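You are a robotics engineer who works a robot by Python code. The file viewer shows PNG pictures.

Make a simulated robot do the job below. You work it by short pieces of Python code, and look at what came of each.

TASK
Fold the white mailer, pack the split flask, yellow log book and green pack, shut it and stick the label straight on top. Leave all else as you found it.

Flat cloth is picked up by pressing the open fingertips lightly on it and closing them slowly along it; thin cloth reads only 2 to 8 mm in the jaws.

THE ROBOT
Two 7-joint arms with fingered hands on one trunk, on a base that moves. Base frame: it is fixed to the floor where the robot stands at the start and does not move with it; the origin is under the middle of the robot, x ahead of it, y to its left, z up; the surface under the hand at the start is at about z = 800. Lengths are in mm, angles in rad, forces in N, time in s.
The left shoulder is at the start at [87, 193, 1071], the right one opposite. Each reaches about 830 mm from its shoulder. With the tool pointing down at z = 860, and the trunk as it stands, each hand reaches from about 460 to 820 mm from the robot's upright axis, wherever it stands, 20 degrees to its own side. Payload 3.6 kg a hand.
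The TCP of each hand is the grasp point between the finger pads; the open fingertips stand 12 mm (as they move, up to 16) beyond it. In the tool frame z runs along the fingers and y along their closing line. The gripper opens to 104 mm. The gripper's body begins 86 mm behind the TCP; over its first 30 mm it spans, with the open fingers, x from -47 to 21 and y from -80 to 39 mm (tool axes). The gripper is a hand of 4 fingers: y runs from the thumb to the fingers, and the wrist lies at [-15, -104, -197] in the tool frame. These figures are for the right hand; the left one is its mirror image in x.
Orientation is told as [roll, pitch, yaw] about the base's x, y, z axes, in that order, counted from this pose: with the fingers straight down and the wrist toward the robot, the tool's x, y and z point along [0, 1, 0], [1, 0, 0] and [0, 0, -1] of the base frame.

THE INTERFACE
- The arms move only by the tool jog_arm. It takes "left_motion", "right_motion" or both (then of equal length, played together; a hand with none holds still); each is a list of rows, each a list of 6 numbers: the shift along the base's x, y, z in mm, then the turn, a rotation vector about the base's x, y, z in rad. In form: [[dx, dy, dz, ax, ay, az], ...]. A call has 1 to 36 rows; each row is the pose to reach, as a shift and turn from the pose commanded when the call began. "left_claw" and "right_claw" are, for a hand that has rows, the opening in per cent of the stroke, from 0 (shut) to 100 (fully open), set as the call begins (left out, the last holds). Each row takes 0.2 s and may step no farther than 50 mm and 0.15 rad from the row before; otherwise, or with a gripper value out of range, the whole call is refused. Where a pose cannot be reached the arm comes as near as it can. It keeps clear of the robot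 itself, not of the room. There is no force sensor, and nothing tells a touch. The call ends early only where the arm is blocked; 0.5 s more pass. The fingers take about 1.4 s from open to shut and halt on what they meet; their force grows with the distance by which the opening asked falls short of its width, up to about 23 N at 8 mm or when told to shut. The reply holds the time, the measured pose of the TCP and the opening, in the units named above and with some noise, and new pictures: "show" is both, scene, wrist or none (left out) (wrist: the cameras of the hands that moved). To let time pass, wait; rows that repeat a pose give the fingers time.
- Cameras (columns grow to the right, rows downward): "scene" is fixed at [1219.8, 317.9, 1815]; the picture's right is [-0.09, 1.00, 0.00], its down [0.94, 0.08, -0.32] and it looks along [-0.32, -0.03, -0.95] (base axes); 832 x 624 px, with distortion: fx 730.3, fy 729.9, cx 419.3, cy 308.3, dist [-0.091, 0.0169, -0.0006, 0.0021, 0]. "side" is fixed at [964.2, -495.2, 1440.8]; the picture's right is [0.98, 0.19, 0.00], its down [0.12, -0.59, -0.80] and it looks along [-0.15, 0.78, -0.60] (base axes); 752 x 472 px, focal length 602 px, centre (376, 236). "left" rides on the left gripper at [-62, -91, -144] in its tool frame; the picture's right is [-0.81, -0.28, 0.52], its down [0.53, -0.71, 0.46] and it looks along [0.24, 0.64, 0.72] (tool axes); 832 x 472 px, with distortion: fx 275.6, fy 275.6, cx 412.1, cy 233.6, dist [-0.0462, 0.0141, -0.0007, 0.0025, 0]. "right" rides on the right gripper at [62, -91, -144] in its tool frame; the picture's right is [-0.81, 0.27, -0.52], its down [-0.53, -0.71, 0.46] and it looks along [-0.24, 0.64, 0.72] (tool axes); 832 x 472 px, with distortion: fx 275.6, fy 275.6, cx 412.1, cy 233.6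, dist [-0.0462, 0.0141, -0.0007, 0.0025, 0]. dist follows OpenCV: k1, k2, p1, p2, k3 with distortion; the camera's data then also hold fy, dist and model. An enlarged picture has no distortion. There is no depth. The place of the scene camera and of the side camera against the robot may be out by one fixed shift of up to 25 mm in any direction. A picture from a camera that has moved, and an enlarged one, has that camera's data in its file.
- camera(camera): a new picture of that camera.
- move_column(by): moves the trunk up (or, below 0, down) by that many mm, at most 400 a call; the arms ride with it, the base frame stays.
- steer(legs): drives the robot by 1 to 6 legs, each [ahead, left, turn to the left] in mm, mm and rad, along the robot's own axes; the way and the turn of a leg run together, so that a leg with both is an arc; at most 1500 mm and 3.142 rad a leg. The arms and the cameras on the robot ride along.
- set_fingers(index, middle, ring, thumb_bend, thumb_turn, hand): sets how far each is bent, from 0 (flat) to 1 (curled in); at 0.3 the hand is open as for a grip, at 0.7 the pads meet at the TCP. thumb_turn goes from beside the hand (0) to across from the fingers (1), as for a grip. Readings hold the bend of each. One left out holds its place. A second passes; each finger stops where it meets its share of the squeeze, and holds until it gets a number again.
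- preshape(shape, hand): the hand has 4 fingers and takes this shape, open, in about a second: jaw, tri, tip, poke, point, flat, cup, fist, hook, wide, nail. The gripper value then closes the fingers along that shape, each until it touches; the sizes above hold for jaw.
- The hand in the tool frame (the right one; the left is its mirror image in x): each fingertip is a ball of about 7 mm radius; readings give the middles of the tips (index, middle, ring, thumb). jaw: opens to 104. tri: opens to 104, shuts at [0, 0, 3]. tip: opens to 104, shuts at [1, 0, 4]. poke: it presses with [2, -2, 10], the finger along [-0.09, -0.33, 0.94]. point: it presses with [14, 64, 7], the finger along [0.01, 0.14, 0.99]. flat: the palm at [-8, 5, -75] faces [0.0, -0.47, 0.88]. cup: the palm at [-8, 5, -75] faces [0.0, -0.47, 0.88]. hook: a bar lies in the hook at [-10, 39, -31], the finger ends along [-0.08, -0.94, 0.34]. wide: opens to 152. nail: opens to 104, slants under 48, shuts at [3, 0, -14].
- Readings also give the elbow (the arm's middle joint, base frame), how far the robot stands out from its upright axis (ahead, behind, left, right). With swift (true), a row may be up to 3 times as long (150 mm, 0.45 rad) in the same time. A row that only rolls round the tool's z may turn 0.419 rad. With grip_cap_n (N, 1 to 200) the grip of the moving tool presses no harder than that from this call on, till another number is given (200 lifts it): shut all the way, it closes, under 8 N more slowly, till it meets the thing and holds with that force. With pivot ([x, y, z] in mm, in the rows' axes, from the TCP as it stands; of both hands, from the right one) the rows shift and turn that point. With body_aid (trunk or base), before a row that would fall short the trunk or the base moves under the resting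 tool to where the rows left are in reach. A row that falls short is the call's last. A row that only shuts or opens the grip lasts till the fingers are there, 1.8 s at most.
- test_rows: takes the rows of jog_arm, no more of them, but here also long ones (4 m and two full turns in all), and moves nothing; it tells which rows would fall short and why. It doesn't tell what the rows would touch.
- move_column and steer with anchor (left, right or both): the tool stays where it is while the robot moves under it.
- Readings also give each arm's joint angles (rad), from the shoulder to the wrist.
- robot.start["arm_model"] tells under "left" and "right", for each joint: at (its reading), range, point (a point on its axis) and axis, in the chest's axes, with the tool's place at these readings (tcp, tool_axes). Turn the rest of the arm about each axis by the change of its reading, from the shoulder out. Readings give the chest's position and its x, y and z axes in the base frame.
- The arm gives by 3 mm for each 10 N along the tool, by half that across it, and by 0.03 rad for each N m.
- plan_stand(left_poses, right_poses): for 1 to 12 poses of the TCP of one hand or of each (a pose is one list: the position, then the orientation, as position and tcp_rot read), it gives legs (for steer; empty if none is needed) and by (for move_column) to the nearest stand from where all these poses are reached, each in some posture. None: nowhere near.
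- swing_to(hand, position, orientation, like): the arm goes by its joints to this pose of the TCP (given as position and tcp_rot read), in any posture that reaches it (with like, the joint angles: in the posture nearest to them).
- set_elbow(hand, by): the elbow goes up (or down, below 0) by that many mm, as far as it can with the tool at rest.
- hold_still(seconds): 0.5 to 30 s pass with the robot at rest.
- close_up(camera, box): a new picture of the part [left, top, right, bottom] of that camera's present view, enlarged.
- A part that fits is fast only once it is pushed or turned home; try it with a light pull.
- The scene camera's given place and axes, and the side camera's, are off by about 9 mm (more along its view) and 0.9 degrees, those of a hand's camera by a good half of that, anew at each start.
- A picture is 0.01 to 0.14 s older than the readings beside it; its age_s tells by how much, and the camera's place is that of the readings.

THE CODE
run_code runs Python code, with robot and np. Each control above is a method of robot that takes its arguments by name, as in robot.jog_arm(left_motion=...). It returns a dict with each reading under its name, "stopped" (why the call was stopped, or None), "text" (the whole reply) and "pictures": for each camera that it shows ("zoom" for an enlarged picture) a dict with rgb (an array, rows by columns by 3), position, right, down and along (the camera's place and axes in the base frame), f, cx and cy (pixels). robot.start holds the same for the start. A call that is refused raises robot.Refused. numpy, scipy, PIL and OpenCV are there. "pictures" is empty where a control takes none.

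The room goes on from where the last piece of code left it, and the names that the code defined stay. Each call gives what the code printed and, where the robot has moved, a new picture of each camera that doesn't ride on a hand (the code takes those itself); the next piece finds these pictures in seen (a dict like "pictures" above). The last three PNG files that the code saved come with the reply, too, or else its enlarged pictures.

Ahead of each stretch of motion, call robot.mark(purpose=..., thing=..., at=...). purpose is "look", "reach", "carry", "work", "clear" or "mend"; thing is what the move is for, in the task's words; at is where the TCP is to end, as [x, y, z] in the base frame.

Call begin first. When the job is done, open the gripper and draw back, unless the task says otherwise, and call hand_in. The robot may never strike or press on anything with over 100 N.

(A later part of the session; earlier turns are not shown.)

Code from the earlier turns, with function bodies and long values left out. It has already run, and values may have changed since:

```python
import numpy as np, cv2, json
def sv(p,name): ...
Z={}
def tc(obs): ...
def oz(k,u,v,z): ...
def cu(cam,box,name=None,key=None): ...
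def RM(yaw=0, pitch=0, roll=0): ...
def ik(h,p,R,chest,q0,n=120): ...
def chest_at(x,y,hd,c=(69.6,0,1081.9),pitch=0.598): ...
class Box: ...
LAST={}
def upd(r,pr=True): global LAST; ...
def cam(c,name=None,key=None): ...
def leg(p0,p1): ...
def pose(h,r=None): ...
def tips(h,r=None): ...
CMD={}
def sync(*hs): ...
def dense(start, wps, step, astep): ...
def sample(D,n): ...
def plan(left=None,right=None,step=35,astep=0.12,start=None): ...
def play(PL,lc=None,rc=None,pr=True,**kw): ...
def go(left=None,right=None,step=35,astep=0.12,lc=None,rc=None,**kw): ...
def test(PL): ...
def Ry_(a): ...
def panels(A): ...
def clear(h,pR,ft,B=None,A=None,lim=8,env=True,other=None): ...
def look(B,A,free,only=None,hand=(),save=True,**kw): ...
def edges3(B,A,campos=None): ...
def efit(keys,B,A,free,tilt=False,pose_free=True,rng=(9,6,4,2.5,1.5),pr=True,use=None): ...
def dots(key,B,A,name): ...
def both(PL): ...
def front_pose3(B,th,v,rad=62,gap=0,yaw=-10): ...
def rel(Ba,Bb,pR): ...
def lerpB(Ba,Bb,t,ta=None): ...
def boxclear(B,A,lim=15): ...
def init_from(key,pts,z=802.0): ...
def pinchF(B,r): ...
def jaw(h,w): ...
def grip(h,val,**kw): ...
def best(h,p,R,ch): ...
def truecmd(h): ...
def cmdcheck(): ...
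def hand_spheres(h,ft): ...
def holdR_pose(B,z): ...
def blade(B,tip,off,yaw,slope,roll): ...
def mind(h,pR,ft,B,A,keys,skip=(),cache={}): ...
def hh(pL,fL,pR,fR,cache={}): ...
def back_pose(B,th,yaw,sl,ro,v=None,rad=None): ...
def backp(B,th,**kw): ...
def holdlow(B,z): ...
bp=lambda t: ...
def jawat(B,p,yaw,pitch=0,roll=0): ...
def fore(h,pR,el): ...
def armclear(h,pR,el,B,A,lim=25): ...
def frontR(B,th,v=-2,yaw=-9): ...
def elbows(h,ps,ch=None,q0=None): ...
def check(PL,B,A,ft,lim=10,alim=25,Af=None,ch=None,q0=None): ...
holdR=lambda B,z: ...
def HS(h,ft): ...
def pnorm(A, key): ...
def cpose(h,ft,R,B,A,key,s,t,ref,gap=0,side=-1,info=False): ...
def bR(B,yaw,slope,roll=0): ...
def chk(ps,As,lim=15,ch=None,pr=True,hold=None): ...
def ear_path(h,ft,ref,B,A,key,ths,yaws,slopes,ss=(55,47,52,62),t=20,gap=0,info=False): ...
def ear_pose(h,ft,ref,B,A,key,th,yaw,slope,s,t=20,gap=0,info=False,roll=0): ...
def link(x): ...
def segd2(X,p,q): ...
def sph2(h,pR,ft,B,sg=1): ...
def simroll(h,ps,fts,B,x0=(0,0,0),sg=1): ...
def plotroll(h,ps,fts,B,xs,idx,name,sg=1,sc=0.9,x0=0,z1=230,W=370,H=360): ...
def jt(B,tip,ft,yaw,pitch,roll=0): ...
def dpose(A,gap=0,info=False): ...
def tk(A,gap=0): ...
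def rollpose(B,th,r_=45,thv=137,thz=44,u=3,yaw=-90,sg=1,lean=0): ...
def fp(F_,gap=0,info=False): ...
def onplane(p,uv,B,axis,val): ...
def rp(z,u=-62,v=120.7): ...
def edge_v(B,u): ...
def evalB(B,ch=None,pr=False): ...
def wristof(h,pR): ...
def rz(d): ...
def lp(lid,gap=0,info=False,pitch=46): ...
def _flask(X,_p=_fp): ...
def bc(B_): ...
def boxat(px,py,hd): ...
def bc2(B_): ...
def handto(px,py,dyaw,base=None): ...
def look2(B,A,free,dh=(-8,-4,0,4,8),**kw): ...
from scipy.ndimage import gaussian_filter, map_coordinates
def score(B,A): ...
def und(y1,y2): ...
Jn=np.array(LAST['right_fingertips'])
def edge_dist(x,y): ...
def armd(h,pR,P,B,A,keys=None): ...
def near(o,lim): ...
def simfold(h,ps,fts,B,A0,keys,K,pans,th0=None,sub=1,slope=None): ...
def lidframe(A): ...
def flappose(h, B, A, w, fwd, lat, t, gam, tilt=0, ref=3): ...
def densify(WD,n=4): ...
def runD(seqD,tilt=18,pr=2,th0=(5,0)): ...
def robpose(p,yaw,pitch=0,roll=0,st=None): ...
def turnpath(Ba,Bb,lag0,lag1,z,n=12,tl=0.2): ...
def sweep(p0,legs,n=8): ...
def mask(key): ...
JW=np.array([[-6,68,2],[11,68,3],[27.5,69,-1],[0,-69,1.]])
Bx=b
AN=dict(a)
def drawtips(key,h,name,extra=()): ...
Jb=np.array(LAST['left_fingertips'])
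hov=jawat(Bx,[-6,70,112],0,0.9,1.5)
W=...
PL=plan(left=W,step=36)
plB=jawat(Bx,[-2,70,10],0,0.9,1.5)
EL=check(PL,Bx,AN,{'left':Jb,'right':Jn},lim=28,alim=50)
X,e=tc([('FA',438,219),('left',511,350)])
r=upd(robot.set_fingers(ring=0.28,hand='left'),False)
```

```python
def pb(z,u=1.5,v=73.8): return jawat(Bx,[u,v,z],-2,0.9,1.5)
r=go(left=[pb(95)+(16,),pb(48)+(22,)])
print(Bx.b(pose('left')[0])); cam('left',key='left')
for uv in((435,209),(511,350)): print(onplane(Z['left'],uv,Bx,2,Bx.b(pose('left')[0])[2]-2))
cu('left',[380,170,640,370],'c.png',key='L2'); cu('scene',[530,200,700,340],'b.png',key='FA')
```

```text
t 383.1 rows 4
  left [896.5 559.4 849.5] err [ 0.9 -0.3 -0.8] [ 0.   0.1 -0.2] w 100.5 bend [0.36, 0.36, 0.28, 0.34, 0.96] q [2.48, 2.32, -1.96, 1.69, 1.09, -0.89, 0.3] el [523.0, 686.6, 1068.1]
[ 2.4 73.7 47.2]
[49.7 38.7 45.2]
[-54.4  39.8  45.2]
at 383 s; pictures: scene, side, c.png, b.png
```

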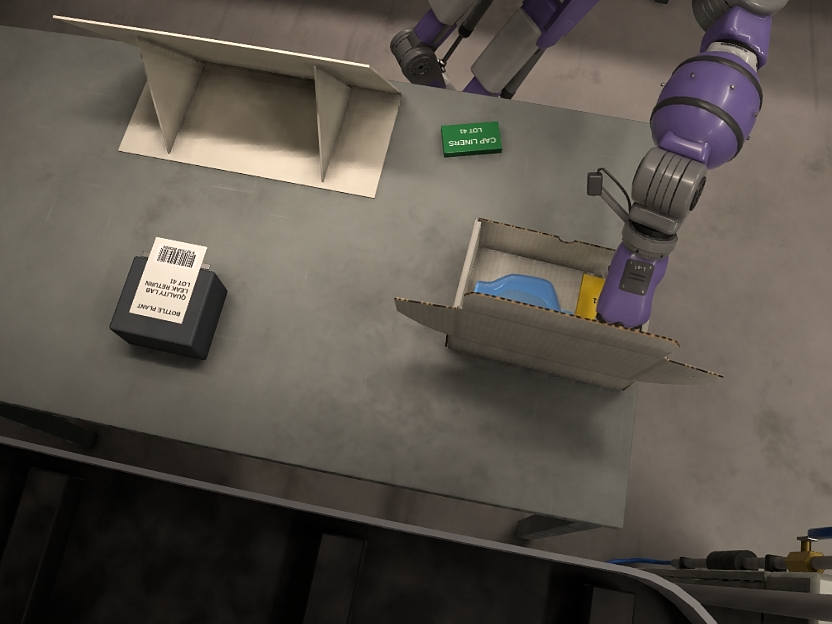

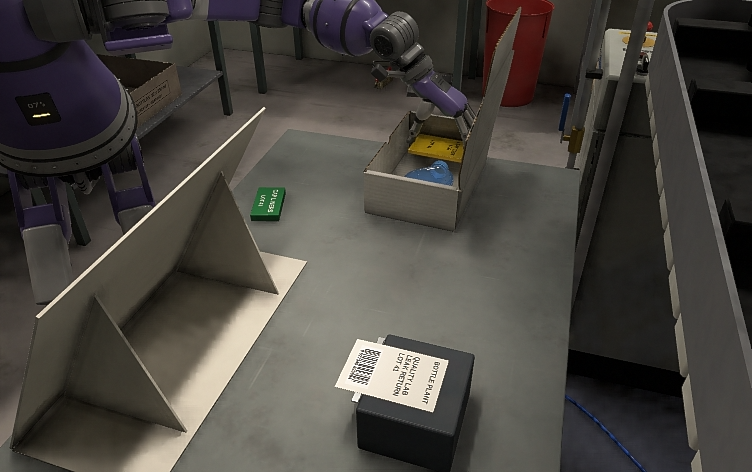

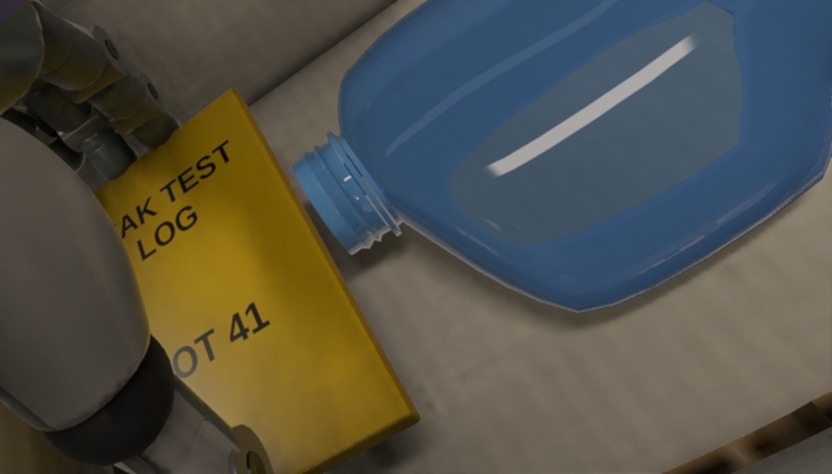

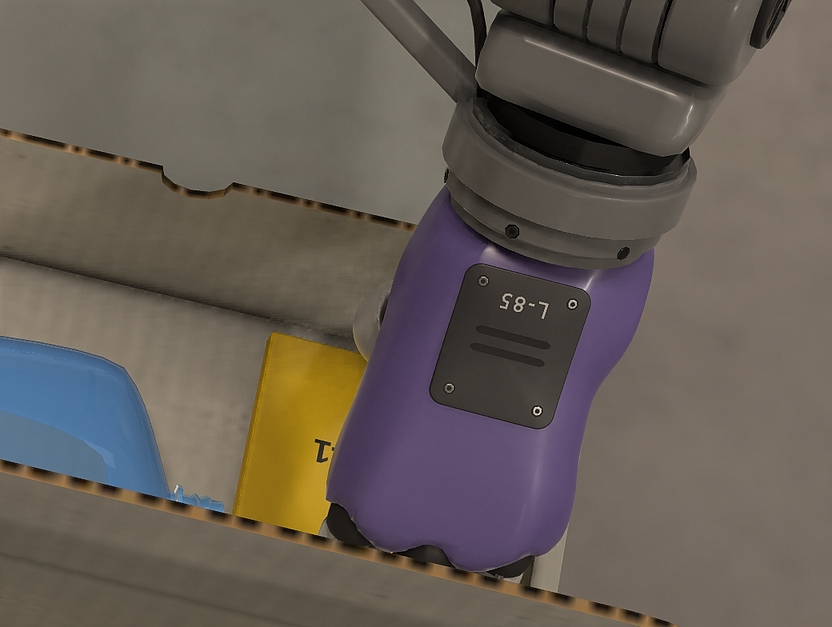

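```python
r=go(left=[pb(20)+(12,),pb(10.5)+(5,)])
print(Bx.b(pose('left')[0]),r['left_fingertips'])
cam('left','a.png',key='left'); cu('scene',[530,200,700,340],'b.png',key='FA'); cu('side',[350,90,510,230],'c.png',key='FB')
# green pack
cu('scene',[430,110,515,170],None,key='GA'); cu('side',[240,178,300,228],None,key='GB')
```

```text
t 384.6 rows 5
  left [898.  559.7 812.3] err [ 2.4  0.  -0.5] [ 0.  -0.1 -0.1] w 100.5 bend [0.36, 0.36, 0.28, 0.34, 0.96] q [2.54, 2.32, -2.07, 1.63, 1.04, -0.8, 0.3] el [524.6, 684.1, 1058.0]
[ 3.8 74.2 10. ] [[-7.9, 50.6, 3.9], [10.9, 51.2, 3.7], [28.1, 63.0, -1.1], [-2.6, -64.4, -0.2]]
at 385 s; pictures: scene, side, a.png, b.png, c.png
```

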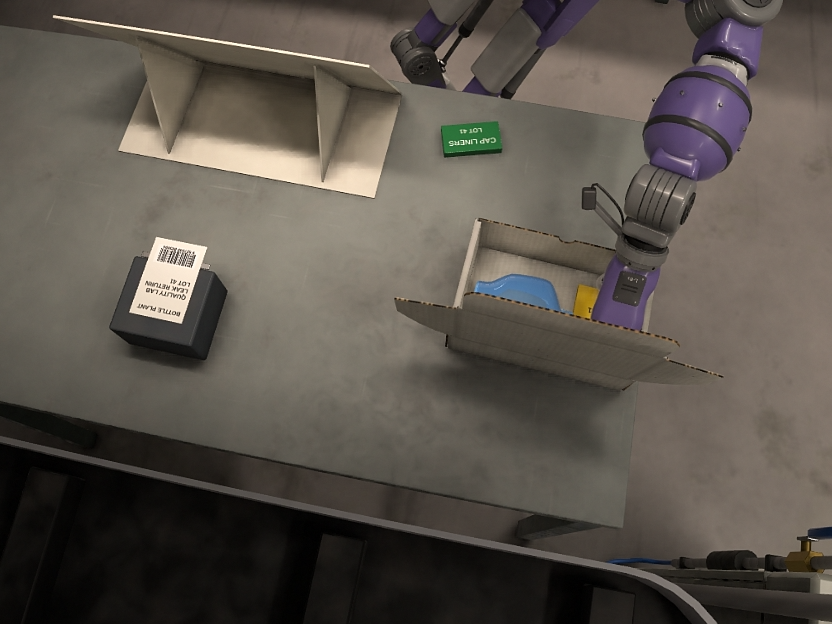

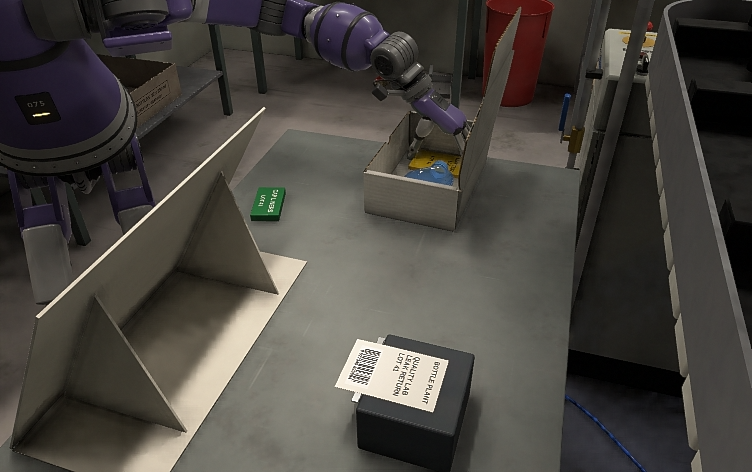

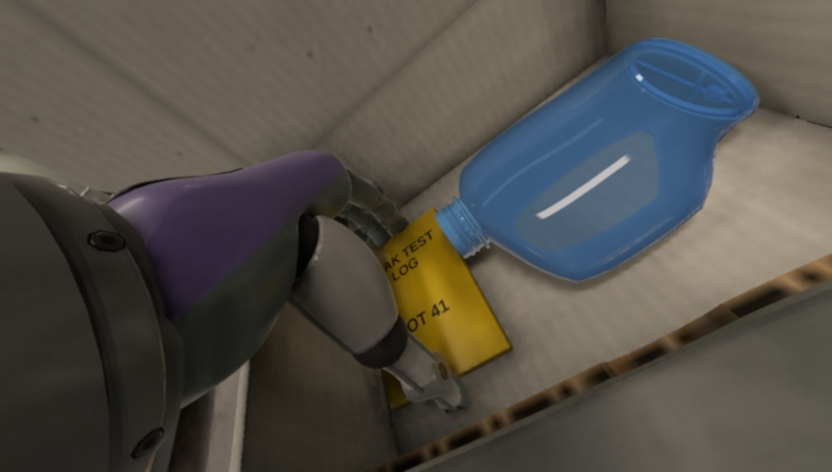

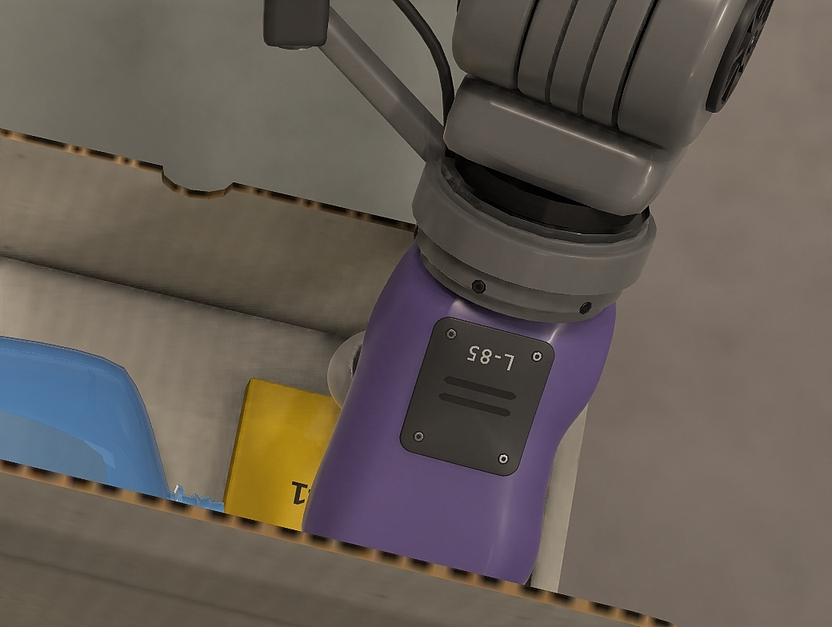

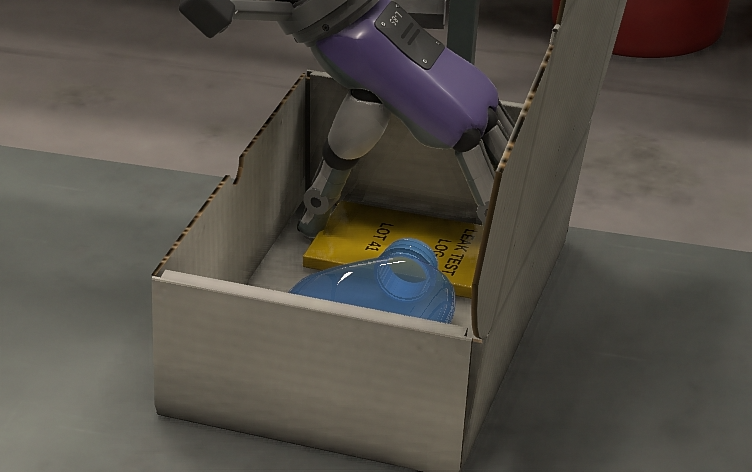

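```python
sv(Z['GA'],'a.png'); sv(Z['GB'],'b.png')
def quad(key,mfun):
    im=Z[key]['rgb'].astype(float); m=mfun(im).astype(np.uint8); cs,_=cv2.findContours(m,cv2.RETR_EXTERNAL,cv2.CHAIN_APPROX_NONE); c=max(cs,key=cv2.contourArea)
    return cv2.approxPolyDP(cv2.convexHull(c),8,True)[:,0]
for k in('GA','GB'):
    for uv in quad(k,lambda im:gaussian_filter(im[...,1]-im[...,0],1)>18): print(k,uv,oz(k,*uv,812).round(1)[:2],oz(k,*uv,799).round(1)[:2])
```

```text
GA [665 132] [573.2 404.8] [564.6 405.7]
GA [704 386] [619.  413.2] [611.  414.2]
GA [694 434] [627.7 412. ] [619.9 413. ]
GA [139 482] [643.5 325.6] [635.9 325.5]
GA [111 174] [588.3 317.1] [579.8 316.9]
GB [518  90] [620.5 413.6] [613.  432.9]
GB [515 172] [628.9 385.3] [621.6 404. ]
GB [459 403] [642.2 310.1] [635.3 327.2]
GB [198 401] [595.2 302. ] [587.2 318.9]
GB [188 346] [587.2 318.3] [579.1 335.5]
GB [269  89] [572.  404.9] [563.5 424.1]
at 385 s; pictures: a.png, b.png
```

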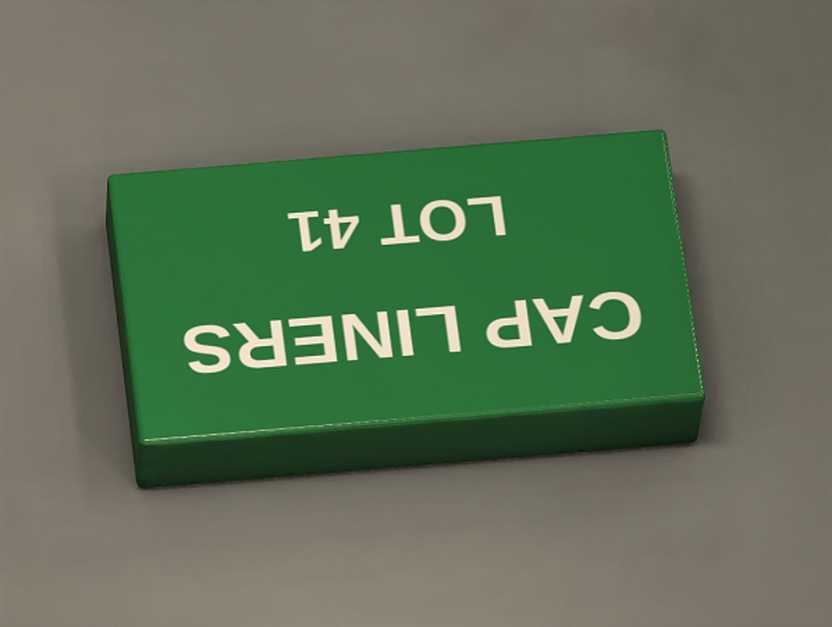

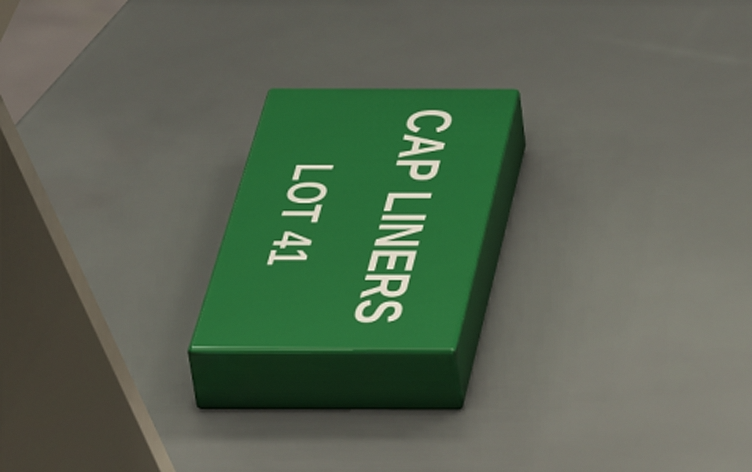

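```python
GP=Box(604.1,365.5,-80.1,798.8)
gG=jawat(GP,[0,-7,12],0,0.5,-2)
out=[pb(12,-1.5),pb(40,-2,72)+(16,),pb(105,-3,70)+(32,)]
Wg=[jawat(Bx,[-60,55,128],-12,0,0),(np.array([700,465,925.]),RM(-52,0,0)),(gG[0]+[8,12,70],RM(-76,0,0)),(gG[0]+[0,0,28],gG[1],26)]
PLo=plan(left=out); PLg=plan(left=Wg,step=40,astep=0.13,start={'left':PLo['left'][-1]})
test({'left':PLo['left']+PLg['left']+[gG]})
EL=elbows('left',PLo['left']+PLg['left']+[gG]); 
for p,e in list(zip(PLo['left']+PLg['left']+[gG],EL))[len(PLo['left'])::2]+[(gG,EL[-1])]: print(p[0].round(),e[0].round(),np.round(e[1],2),round(e[2]),clear('left',p,JW,Bx,AN,lim=25),armclear('left',p,e[0],Bx,AN,50))
```

```text
left hand would fall short: row 13, 14, 15 (row 13: joint 4 at its end (1 is at the shoulder); short by 38.0 mm and 0.122 rad; another posture of the arm reaches the last pose; with body_aid the robot looks for a place from which the rows are in reach)
left fingertips at the last pose, as now bent (base frame): [[599.0, 312.0, 808.0], [617.0, 315.0, 807.0], [636.0, 306.0, 812.0], [583.0, 426.0, 811.0]]
[854. 554. 922.] [ 491.  701. 1073.] [ 2.5  2.4 -1.7  1.9  1.2 -1.1  0.2] 0  
[788. 523. 929.] [ 449.  711. 1074.] [ 2.4  2.5 -1.7  2.1  1.4 -1.1 -0. ] 0  
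[724. 481. 926.] [ 455.  696. 1277.] [ 1.6  2.6 -1.7  2.3  1.9 -0.4 -0.3] 0  
[666. 433. 909.] [ 478.  674. 1310.] [ 1.4  2.5 -1.7  2.5  2.1 -0.2 -0.7] 0  
[612. 383. 884.] [ 542.  634. 1326.] [ 1.1  2.4 -1.6  2.5  2.1  0.1 -0.8] 36  
[597. 364. 839.] [ 605.  608. 1290.] [ 0.9  2.2 -1.6  2.5  2.1  0.2 -0.8] 3  
[597. 364. 811.] [ 628.  598. 1266.] [ 0.8  2.  -1.6  2.5  2.1  0.3 -0.9] 0 table:middle_tip 2; green:index2 11
at 385 s; pictures: scene, side
```

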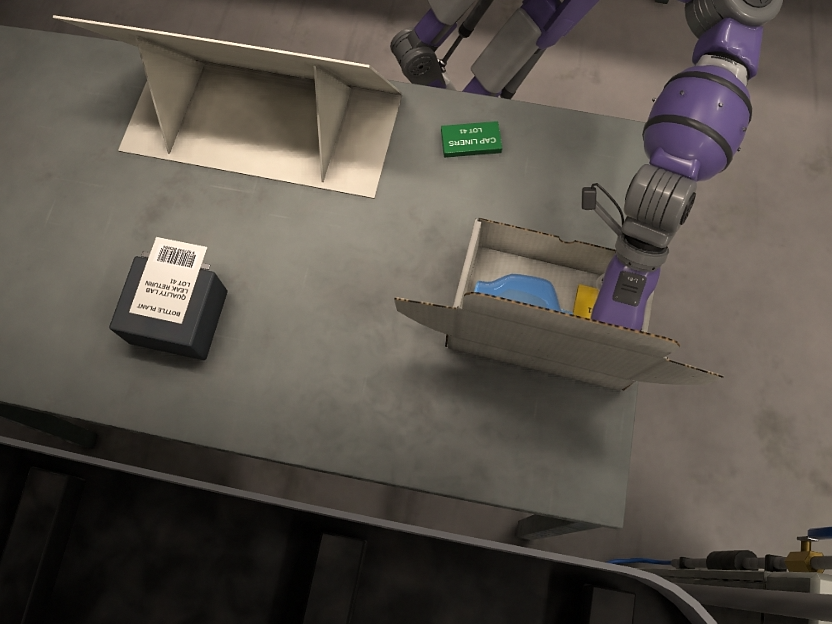

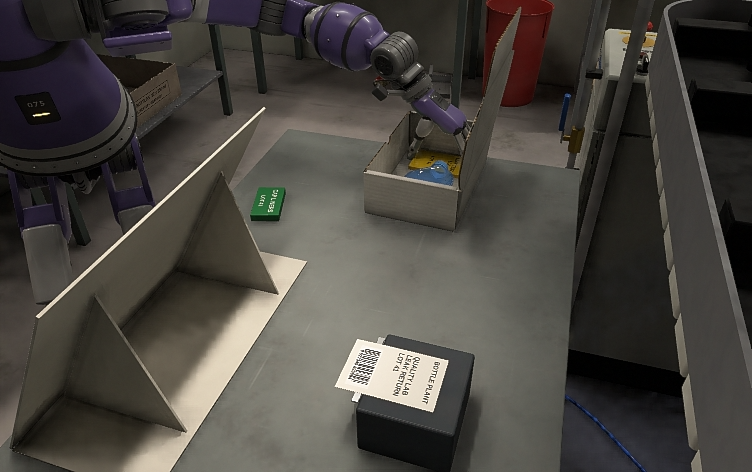

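```python
SC=(339,911,-45); chC=chest_at(*SC,(56.5,0,1165.6),0.507); Bc=Box(770,480,-45,802.3)
qL=np.array([2.0,0.7,-1.8,1.6,0.9,-1.0,1.2]); qR=np.array([2.0,0.7,-1.8,1.6,0.9,-1.0,1.2])
def rep(nm,h,p,B,A,q0,ft=None,lim=70):
    q,e,an,P=ik(h,p[0],p[1],chC,q0); print(nm,'d %.0f err %.0f'%(np.linalg.norm(wristof(h,p)-P[1]),e),np.round(q,1),P[3].round(),near(armd(h,p,P,B,A),lim),clear(h,p,ft,B,A,lim=12) if ft is not None else ''); return q
rep('pack pick','left',gG,Bx,AN,qL); rep('pack place','left',jawat(Bx,[-3,68,20],0,0),Bx,AN,qL)
rep('wall pinch','left',jawat(Bx,[-82,70,50],-8,0),Bx,AN,qL); rep('wall hold','left',jawat(Bc,[-82,70,50],-8,0),Bc,AN,qL)
rep('tuck start','right',jawat(Bc,[110,-78,285],0,15),Bc,AN,qR); rep('tuck end','right',jawat(Bc,[80,-78,235],0,80),Bc,AN,qR)
def qpose(h,B,A,al,lead,tilt,s=40,t=120):
    key='dR' if h=='right' else 'dL'; sg=-1 if h=='right' else 1
    o,d,e,_=panels(dict(A,**{key:al}))[key]; p=o+d*s+e*t
    _,d2,_,_=panels(dict(A,**{key:al+lead}))[key]; n2=pnorm(dict(A,**{key:al+lead}),key)
    z=-d2*np.cos(np.radians(tilt))-e*np.sin(np.radians(tilt)); y=-n2
    return (B.w(*p),B.R@np.c_[np.cross(y,z),y,z])
AT=dict(AN,tuck=60)
for h in('left','right'):
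    q=qL
    for al,ld,lid in((0,10,0),(30,20,0),(60,0,3),(96,-25,8),(96,-25,30),(96,-25,53)):
        A_=dict(AT,lid=lid,dL=al,dR=al); p=qpose(h,Bc,A_,al,ld,55); print('   wrist',Bc.b(wristof(h,p)).round()); q=rep('%s Q %d %d'%(h,al,lid),h,p,Bc,A_,q,jaw(h,4),50)
```

```text
pack pick d 549 err 0 [ 1.9 -0.1 -1.8  1.1  1.  -0.8  0.9] [ 690.  737. 1084.] {} 
pack place d 504 err 0 [ 1.9  0.4 -1.8  1.4  0.8 -1.3  1.7] [ 807.  863. 1105.] {} 
wall pinch d 437 err 0 [ 2.   0.5 -1.8  1.7  0.8 -1.5  1.8] [ 817.  878. 1123.] {} 
wall hold d 380 err 0 [ 2.   0.7 -1.8  2.   0.7 -1.2  1.4] [ 833.  931. 1125.] {} 
tuck start d 513 err 0 [ 2.3  0.4 -1.7  1.3  1.  -1.1  1. ] [ 386.  447. 1226.] {} 
tuck end d 456 err 0 [ 1.8  0.5 -1.7  1.6 -0.9 -1.4  2. ] [ 347.  437. 1065.] {} 
   wrist [-14. 259. 363.]
left Q 0 0 d 526 err 0 [ 2.1  0.7 -1.6  1.2  1.6 -0.8  0.9] [ 836.  943. 1164.] {} dL:ring_tip -3
   wrist [-73. 149. 367.]
left Q 30 0 d 465 err 0 [ 2.2  0.7 -1.7  1.6  0.9 -1.2  2.1] [ 832.  926. 1185.] {} dL:ring_tip -7
   wrist [-100.  107.  359.]
left Q 60 3 d 444 err 0 [ 2.2  0.6 -1.7  1.7  0.8 -1.5  2.4] [ 828.  910. 1179.] {} dL:middle_tip 0
   wrist [-120.   52.  342.]
left Q 96 8 d 439 err 0 [ 2.1  0.5 -1.6  1.7  0.7 -1.7  2.7] [ 817.  875. 1160.] {} tuck:thumb1 12; dL:index_tip -3
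   wrist [-203.   52.  245.]
left Q 96 30 d 377 err 0 [ 1.8  0.6 -1.6  2.   0.  -1.9  2.8] [ 815.  905. 1071.] {} tuck:thumb1 12; dL:index_tip -3
   wrist [-244.   52.  118.]
left Q 96 53 d 400 err 0 [ 1.3  0.5 -1.5  1.9 -0.7 -1.8  3. ] [772. 940. 968.] {} tuck:thumb1 12; dL:index_tip -3
   wrist [ -14. -259.  363.]
right Q 0 0 d 526 err 0 [ 2.1  0.7 -1.6  1.2  1.6 -0.8  0.9] [ 307.  414. 1163.] {} dR:ring_tip -3; guide:palm 3
   wrist [ -73. -149.  367.]
right Q 30 0 d 465 err 0 [ 2.2  0.7 -1.7  1.6  0.9 -1.2  2.1] [ 324.  418. 1185.] {} dR:ring_tip -7
   wrist [-100. -107.  359.]
right Q 60 3 d 444 err 0 [ 2.2  0.6 -1.7  1.7  0.8 -1.5  2.4] [ 340.  422. 1179.] {} dR:middle_tip 0
   wrist [-120.  -52.  342.]
right Q 96 8 d 439 err 0 [ 2.1  0.5 -1.6  1.7  0.7 -1.7  2.7] [ 375.  433. 1160.] {} tuck:thumb1 12; dR:index_tip -3
   wrist [-203.  -52.  245.]
right Q 96 30 d 377 err 0 [ 1.8  0.6 -1.6  2.   0.  -1.9  2.8] [ 345.  435. 1071.] {} tuck:thumb1 12; dR:index_tip -3
   wrist [-244.  -52.  118.]
right Q 96 53 d 400 err 0 [ 1.3  0.5 -1.5  1.9 -0.7 -1.8  3. ] [310. 478. 968.] {} tuck:thumb1 12; dR:index_tip -3
at 385 s; pictures: none, as the robot has not moved
```

```python
SC=(445,985,-57)
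anc=(np.array([775,505,935.]),RM(-28,0,0))
robot.mark(purpose='clear',thing='yellow log book',at=anc[0].tolist())
rowsL=[pb(11,0.3),pb(11.5,-1.5),pb(14,-2)]+plan(left=[pb(42,-2.5,72)+(15,),pb(105,-4,69)+(32,),jawat(Bx,[-45,55,128],-8,0,0),anc],step=38,start={'left':pb(14,-2)})['left']
Rrest=robpose([420,-310,1140],5,25)
rowsR=sample(dense(CMD['right'],[Rrest],40,0.1),len(rowsL))
rr=test({'left':rowsL,'right':rowsR})
if 'every row' in rr['text']:
    r=play({'left':rowsL,'right':rowsR},lc=75)
    print(r['left_fingertips'])
    cu('scene',[440,170,720,400],'a.png',key='FA'); cu('side',[330,60,520,240],'b.png',key='FB'); cam('left','c.png',key='left')
```

```text
every row is in reach
left fingertips at the last pose, as now bent (base frame): [[817.0, 474.0, 932.0], [825.0, 490.0, 931.0], [844.0, 499.0, 936.0], [717.0, 532.0, 935.0]]
right fingertips at the last pose, as now bent (base frame): [[170.0, -160.0, 1147.0], [156.0, -170.0, 1146.0], [142.0, -179.0, 1150.0], [141.0, -131.0, 1129.0]]
t 387.3 rows 11
  left [776.3 506.4 936. ] err [1.3 1.4 1. ] [ 0.2 -0.  -0.1] w 114.7 bend [0.28, 0.27, 0.27, 0.16, 0.97] q [2.36, 2.56, -1.67, 2.18, 1.31, -1.12, 0.16] el [443.3, 712.4, 1087.8]
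  right [ 153.6 -146.3 1140.2] err [0.9 1.1 0.2] [-0.  -0.   0.3] w 29.2 bend [0.59, 0.59, 0.59, 0.59, 1.0] q [2.62, 1.78, -1.51, 2.46, 1.32, -1.14, 0.68] el [-207.3, 73.9, 1141.3]
[[-6.3, 63.4, 0.0], [10.8, 63.8, 1.3], [27.9, 65.5, -2.6], [-0.2, -63.5, -0.9]]
at 387 s; pictures: scene, side, a.png, b.png, c.png
```

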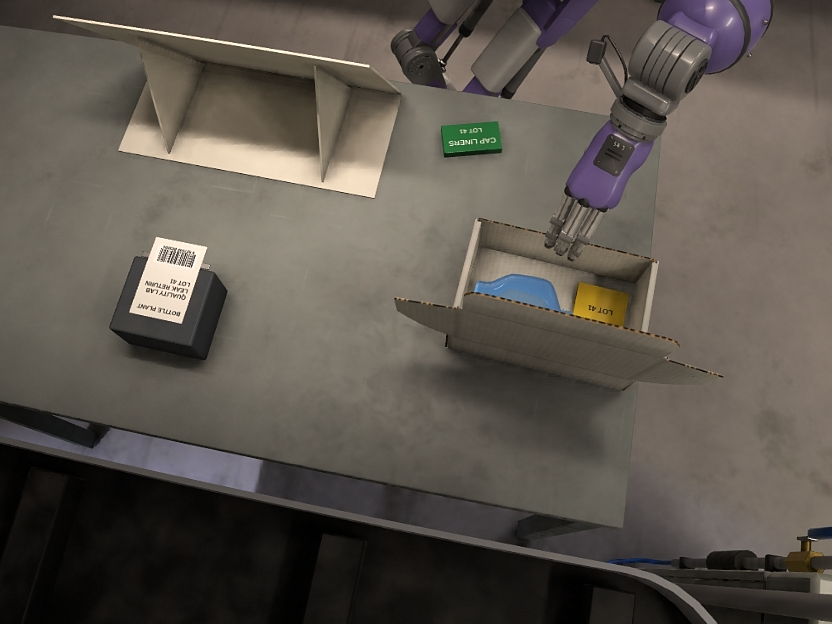

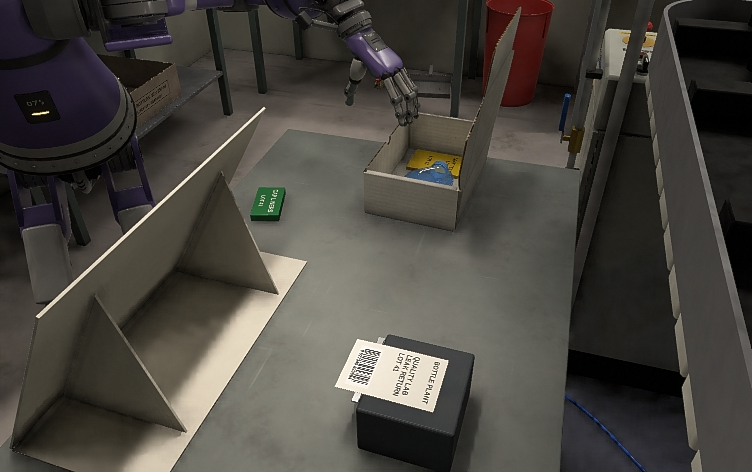

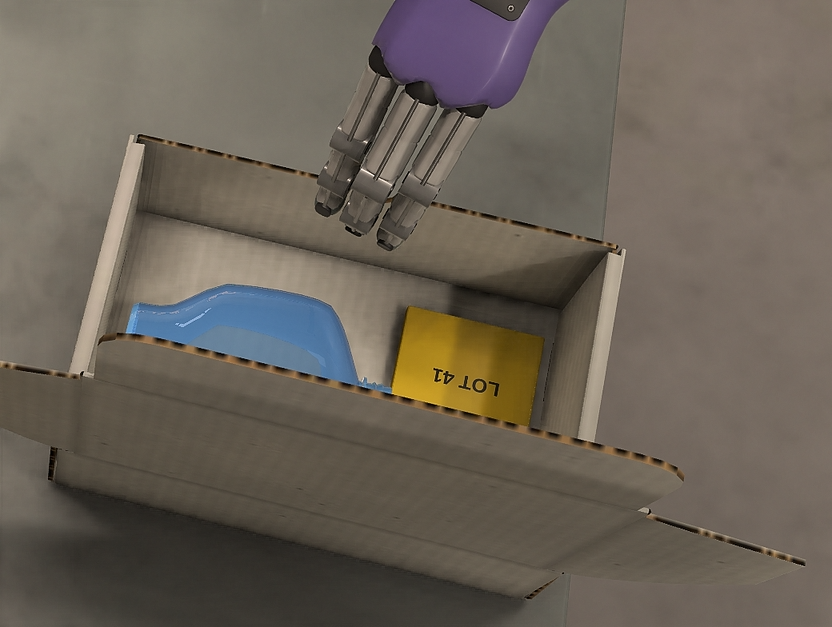

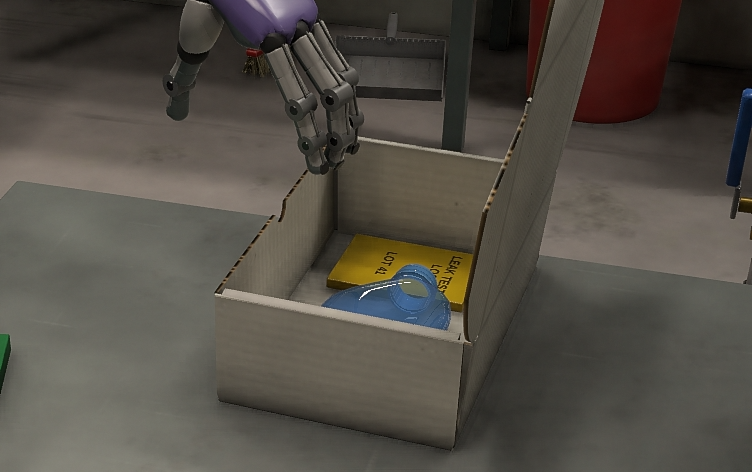

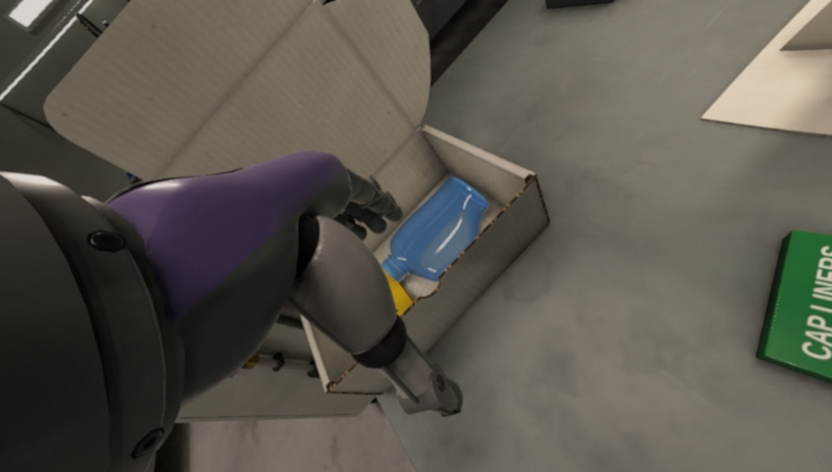

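```python
p0=LAST['robot x, y, heading']
wp=[p0,(192,720,np.radians(-50)),(292,905,np.radians(-52)),(SC[0],SC[1],np.radians(SC[2]))]
legs=[leg(a_,b_) for a_,b_ in zip(wp[:-1],wp[1:])]; print(np.round(legs,2))
w=wristof('left',pose('left')); ds=[]
for x,y,h in sweep(p0,legs)[1::2]:
    sh=np.array([x,y,0])+rz(np.degrees(h))@np.array([71,193,1156.]); ds.append((round(np.linalg.norm(w-sh)),round(edge_dist(x,y))))
print(ds)
if min(d for d,_ in ds)>260 and min(e for _,e in ds)>310:
    robot.mark(purpose='reach',thing='green pack',at=gG[0].tolist())
    r=upd(robot.steer(legs=legs,anchor='left')); print(r['robot x, y, heading']); sync(); cmdcheck()
```

```text
[[-284.5  199.7    0.1]
 [ -80.8  194.2   -0. ]
 [  23.7  171.1   -0.1]]
[(299, 322), (296, 331), (325, 343), (379, 358), (388, 345), (403, 338), (424, 339), (449, 348), (449, 338), (451, 332), (457, 330), (465, 334)]
t 402.9 stopped None
  left [774.2, 504.7, 936.6] [-0.2, -0.3, -28.4] w 114.7 q [2.26, 0.25, -1.88, 1.58, 1.11, -1.48, 1.88] el [843.4, 803.4, 1202.6]
  right [403.9, 463.9, 1141.1] [-0.1, -25.2, -51.3] w 29.2 q [2.56, 1.78, -1.44, 2.46, 1.33, -1.14, 0.69] el [34.7, 673.0, 1144.0]
[435.7, 981.1, -0.987]
left true-mine [-0.9  0.1 -0.5]
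right true-mine [-1.5  0.1 -1.1]
at 403 s; pictures: scene, side
```

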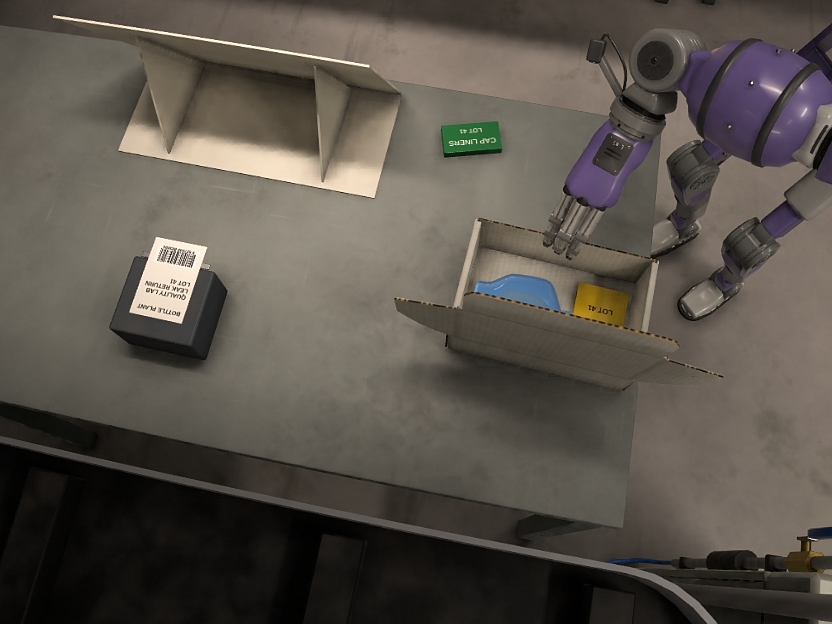

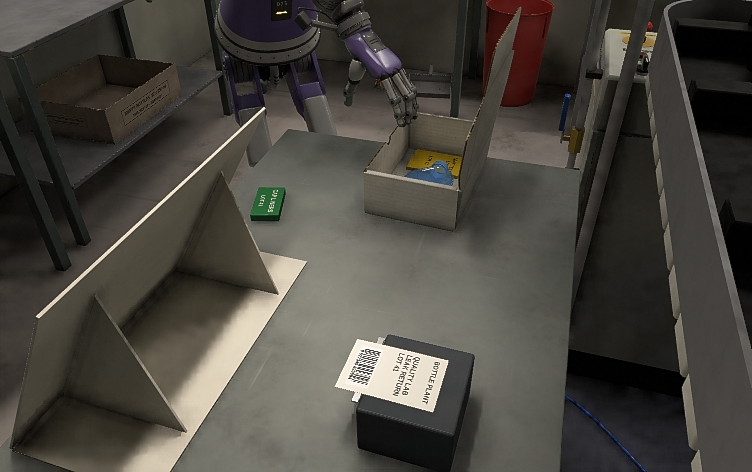

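```python
gG=jawat(GP,[0,-7,12.3],0,0.8,-2)
Wg=[(np.array([690,455,915.]),RM(-55,0,0)),(gG[0]+[8,10,62],RM(-77,0,-1)),(gG[0]+[0,0,24],gG[1],26),gG+(12,)]
PL=plan(left=Wg,step=40,astep=0.13); rr=test(PL)
Jw=jaw('left',104); check(PL,Bx,AN,{'left':Jw,'right':Jn},lim=20,alim=50)
if 'every row' in rr['text']:
    r=play({'left':PL['left'][:-2]},lc=69)
    print(r['left_fingertips'],[GP.b(t) for t in tips('left')])
    cu('scene',[400,70,560,200],None,key='GA'); cu('side',[200,110,360,235],None,key='GB'); cam('left',key='left')
    ex=[gG[0]+gG[1]@np.array(j) for j in r['left_fingertips']]
    drawtips('GA','left','a.png',ex); drawtips('GB','left','b.png',ex); drawtips('left','left','c.png',ex)
```

```text
every row is in reach
left fingertips at the last pose, as now bent (base frame): [[601.0, 301.0, 811.0], [618.0, 303.0, 810.0], [635.0, 305.0, 813.0], [585.0, 427.0, 811.0]]
8 L green:middle_tip 15  
9 L table:middle_tip 12; green:thumb_tip 8  
10 L table:middle_tip 1; green:thumb3 6  
t 405.0 rows 9
  left [595.7 362.4 832.6] err [-1.5 -1.9 -0.8] [ 0.4  0.1 -0. ] w 106.0 bend [0.3, 0.3, 0.3, 0.34, 0.97] q [1.83, -0.23, -1.62, 0.83, 0.92, -0.91, 0.88] el [709.8, 734.6, 1077.0]
[[-5.8, 59.0, 1.4], [10.4, 59.7, 2.1], [28.1, 60.1, -0.7], [0.3, -59.7, 1.7]] [array([ 60.6, -14.7,  33. ]), array([61.3,  1.5, 31.7]), array([61.7, 19.3, 33.9]), array([-58.1,  -8.6,  31.7])]
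at 405 s; pictures: scene, side, a.png, b.png, c.png
```

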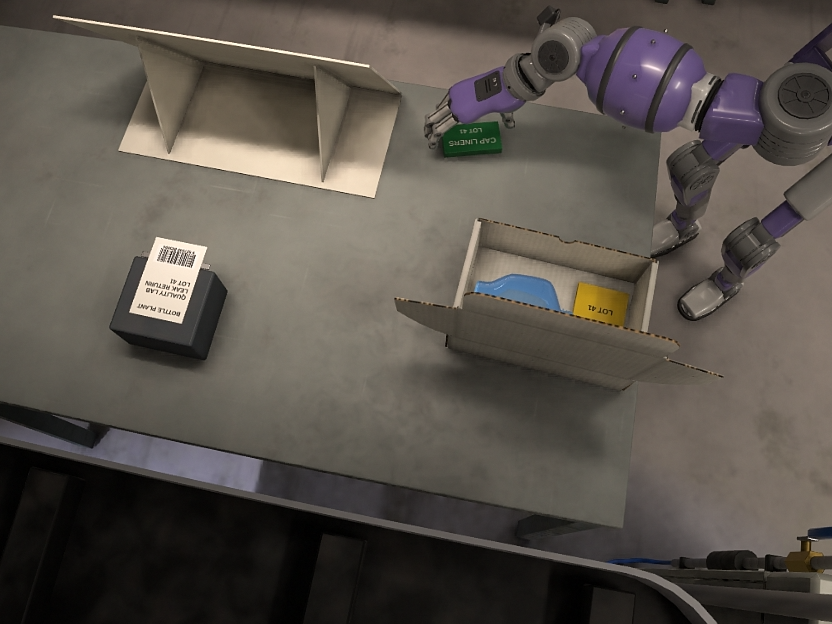

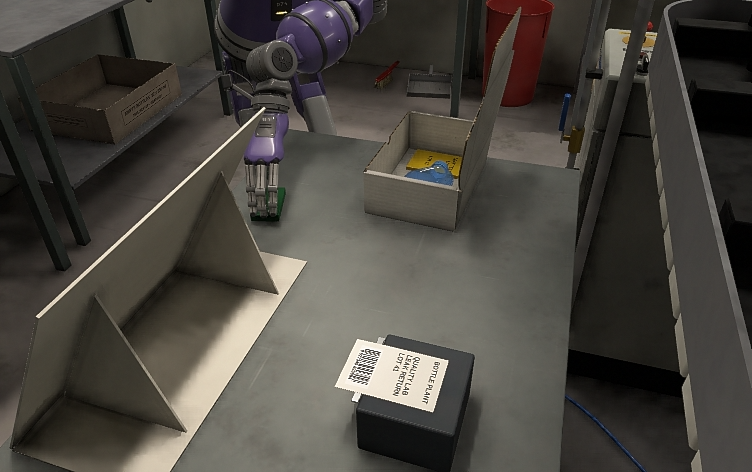

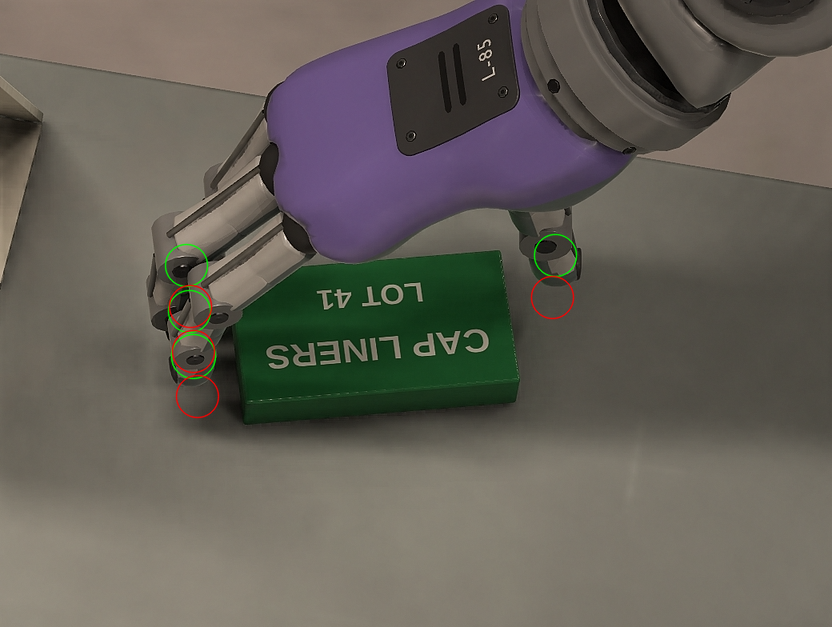

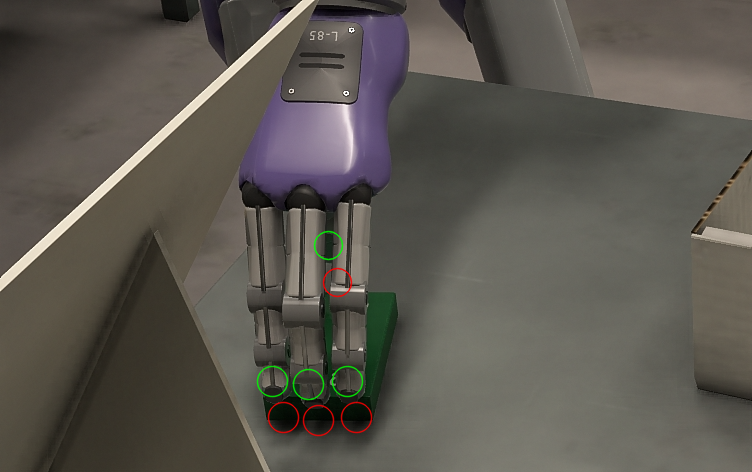

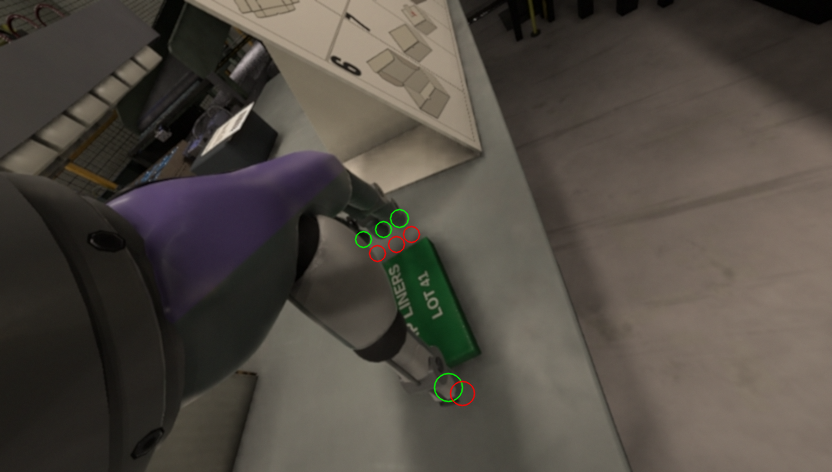

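```python
gG=jawat(GP,[-0.5,-7,12.3],0,0.8,-2)
r=go(left=[gG+(11,)])
if not r['stopped']:
    r=grip('left',0,grip_cap_n=14); print(r['left_fingertips'])
    r=upd(robot.hold_still(seconds=1.0),False); print(r['left_fingertips'],r['left_gripper_width'],[GP.b(t) for t in tips('left')])
cam('left','c.png',key='left'); cu('scene',[400,70,560,200],'a.png',key='GA')
```

```text
t 406.1 rows 3
  left [595.4 363.2 810.1] err [-1.7 -1.6 -1. ] [ 0.2 -0.   0.2] w 106.3 bend [0.3, 0.3, 0.3, 0.34, 0.97] q [1.79, -0.24, -1.64, 0.79, 0.89, -0.87, 0.88] el [701.6, 736.5, 1066.1]
t 407.0 rows 1
  left [595.4 363.4 811.3] err [-1.7 -1.4  0.2] [-0.  0.  0.] w 95.0 bend [0.34, 0.34, 0.38, 0.0, 0.97] q [1.79, -0.25, -1.64, 0.78, 0.89, -0.87, 0.88] el [701.6, 736.5, 1066.1]
[[-5.9, 53.8, 4.0], [11.4, 54.1, 3.0], [29.2, 50.4, -0.2], [-1.1, -54.9, 1.6]]
[[-6.3, 55.3, 2.7], [10.2, 47.2, 2.8], [28.1, 51.6, -0.2], [-1.3, -60.7, 1.6]] 87.6 [array([ 56. , -15.3,  10.8]), array([47.9,  1.2, 10. ]), array([52.2, 19.2, 12.4]), array([-60. , -10.4,  10.1])]
at 408 s; pictures: scene, side, c.png, a.png
```

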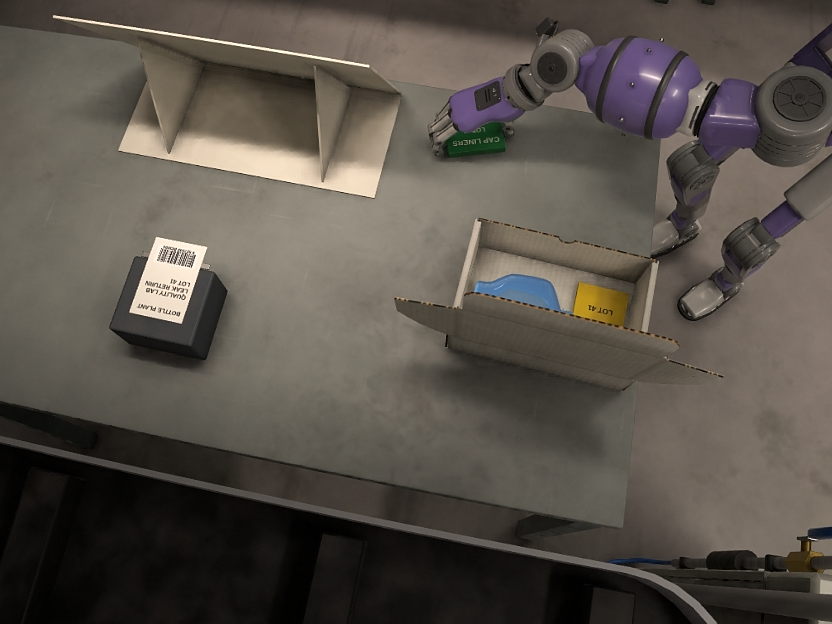

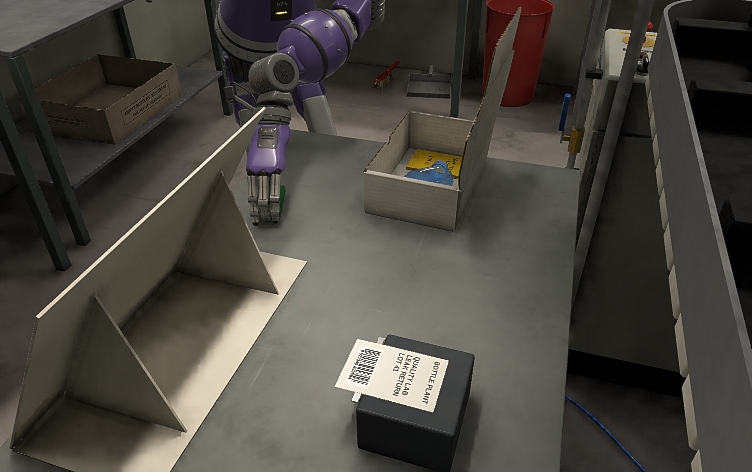

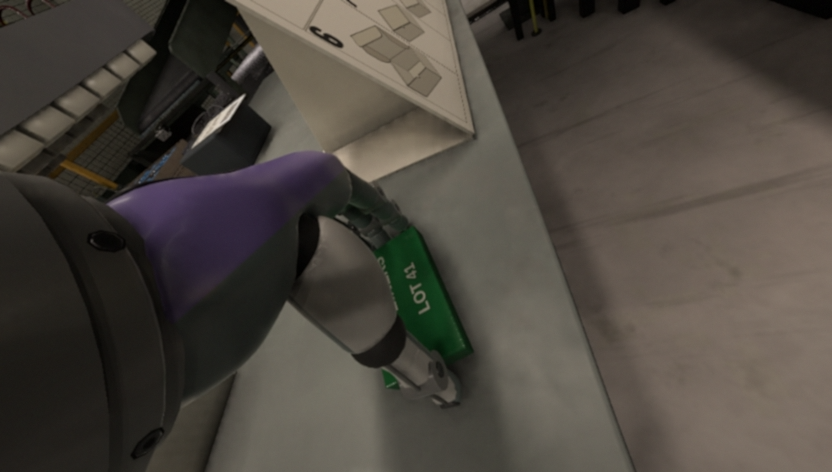

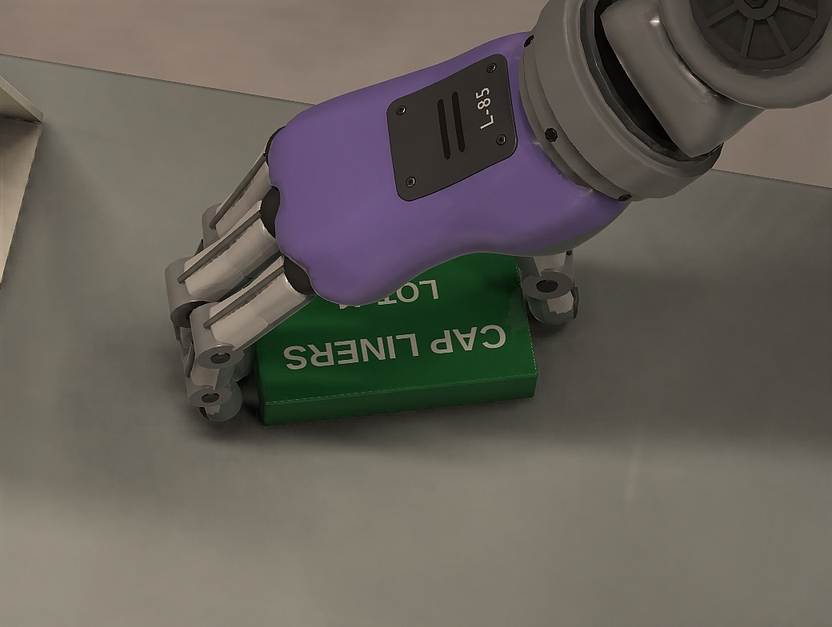

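```python
r=upd(robot.hold_still(seconds=1.0),False); print(r['left_fingertips'],r['left_bend'],r['left_gripper_width'],[GP.b(t) for t in tips('left')])
cu('left',[330,190,520,420],'c.png',key='left'); cu('scene',[415,95,535,175],'a.png',key='GA')
```

```text
[[-6.2, 47.2, 4.8], [10.9, 45.1, 2.8], [27.9, 45.9, 0.2], [-0.9, -53.2, 2.9]] [0.39, 0.41, 0.4, 0.36, 0.98] 85.5 [array([ 47.5, -15.3,   8.8]), array([45.4,  1.9, 10.2]), array([46.1, 18.9, 12.2]), array([-52.9, -10. ,   9.3])]
at 409 s; pictures: scene, side, c.png, a.png
```

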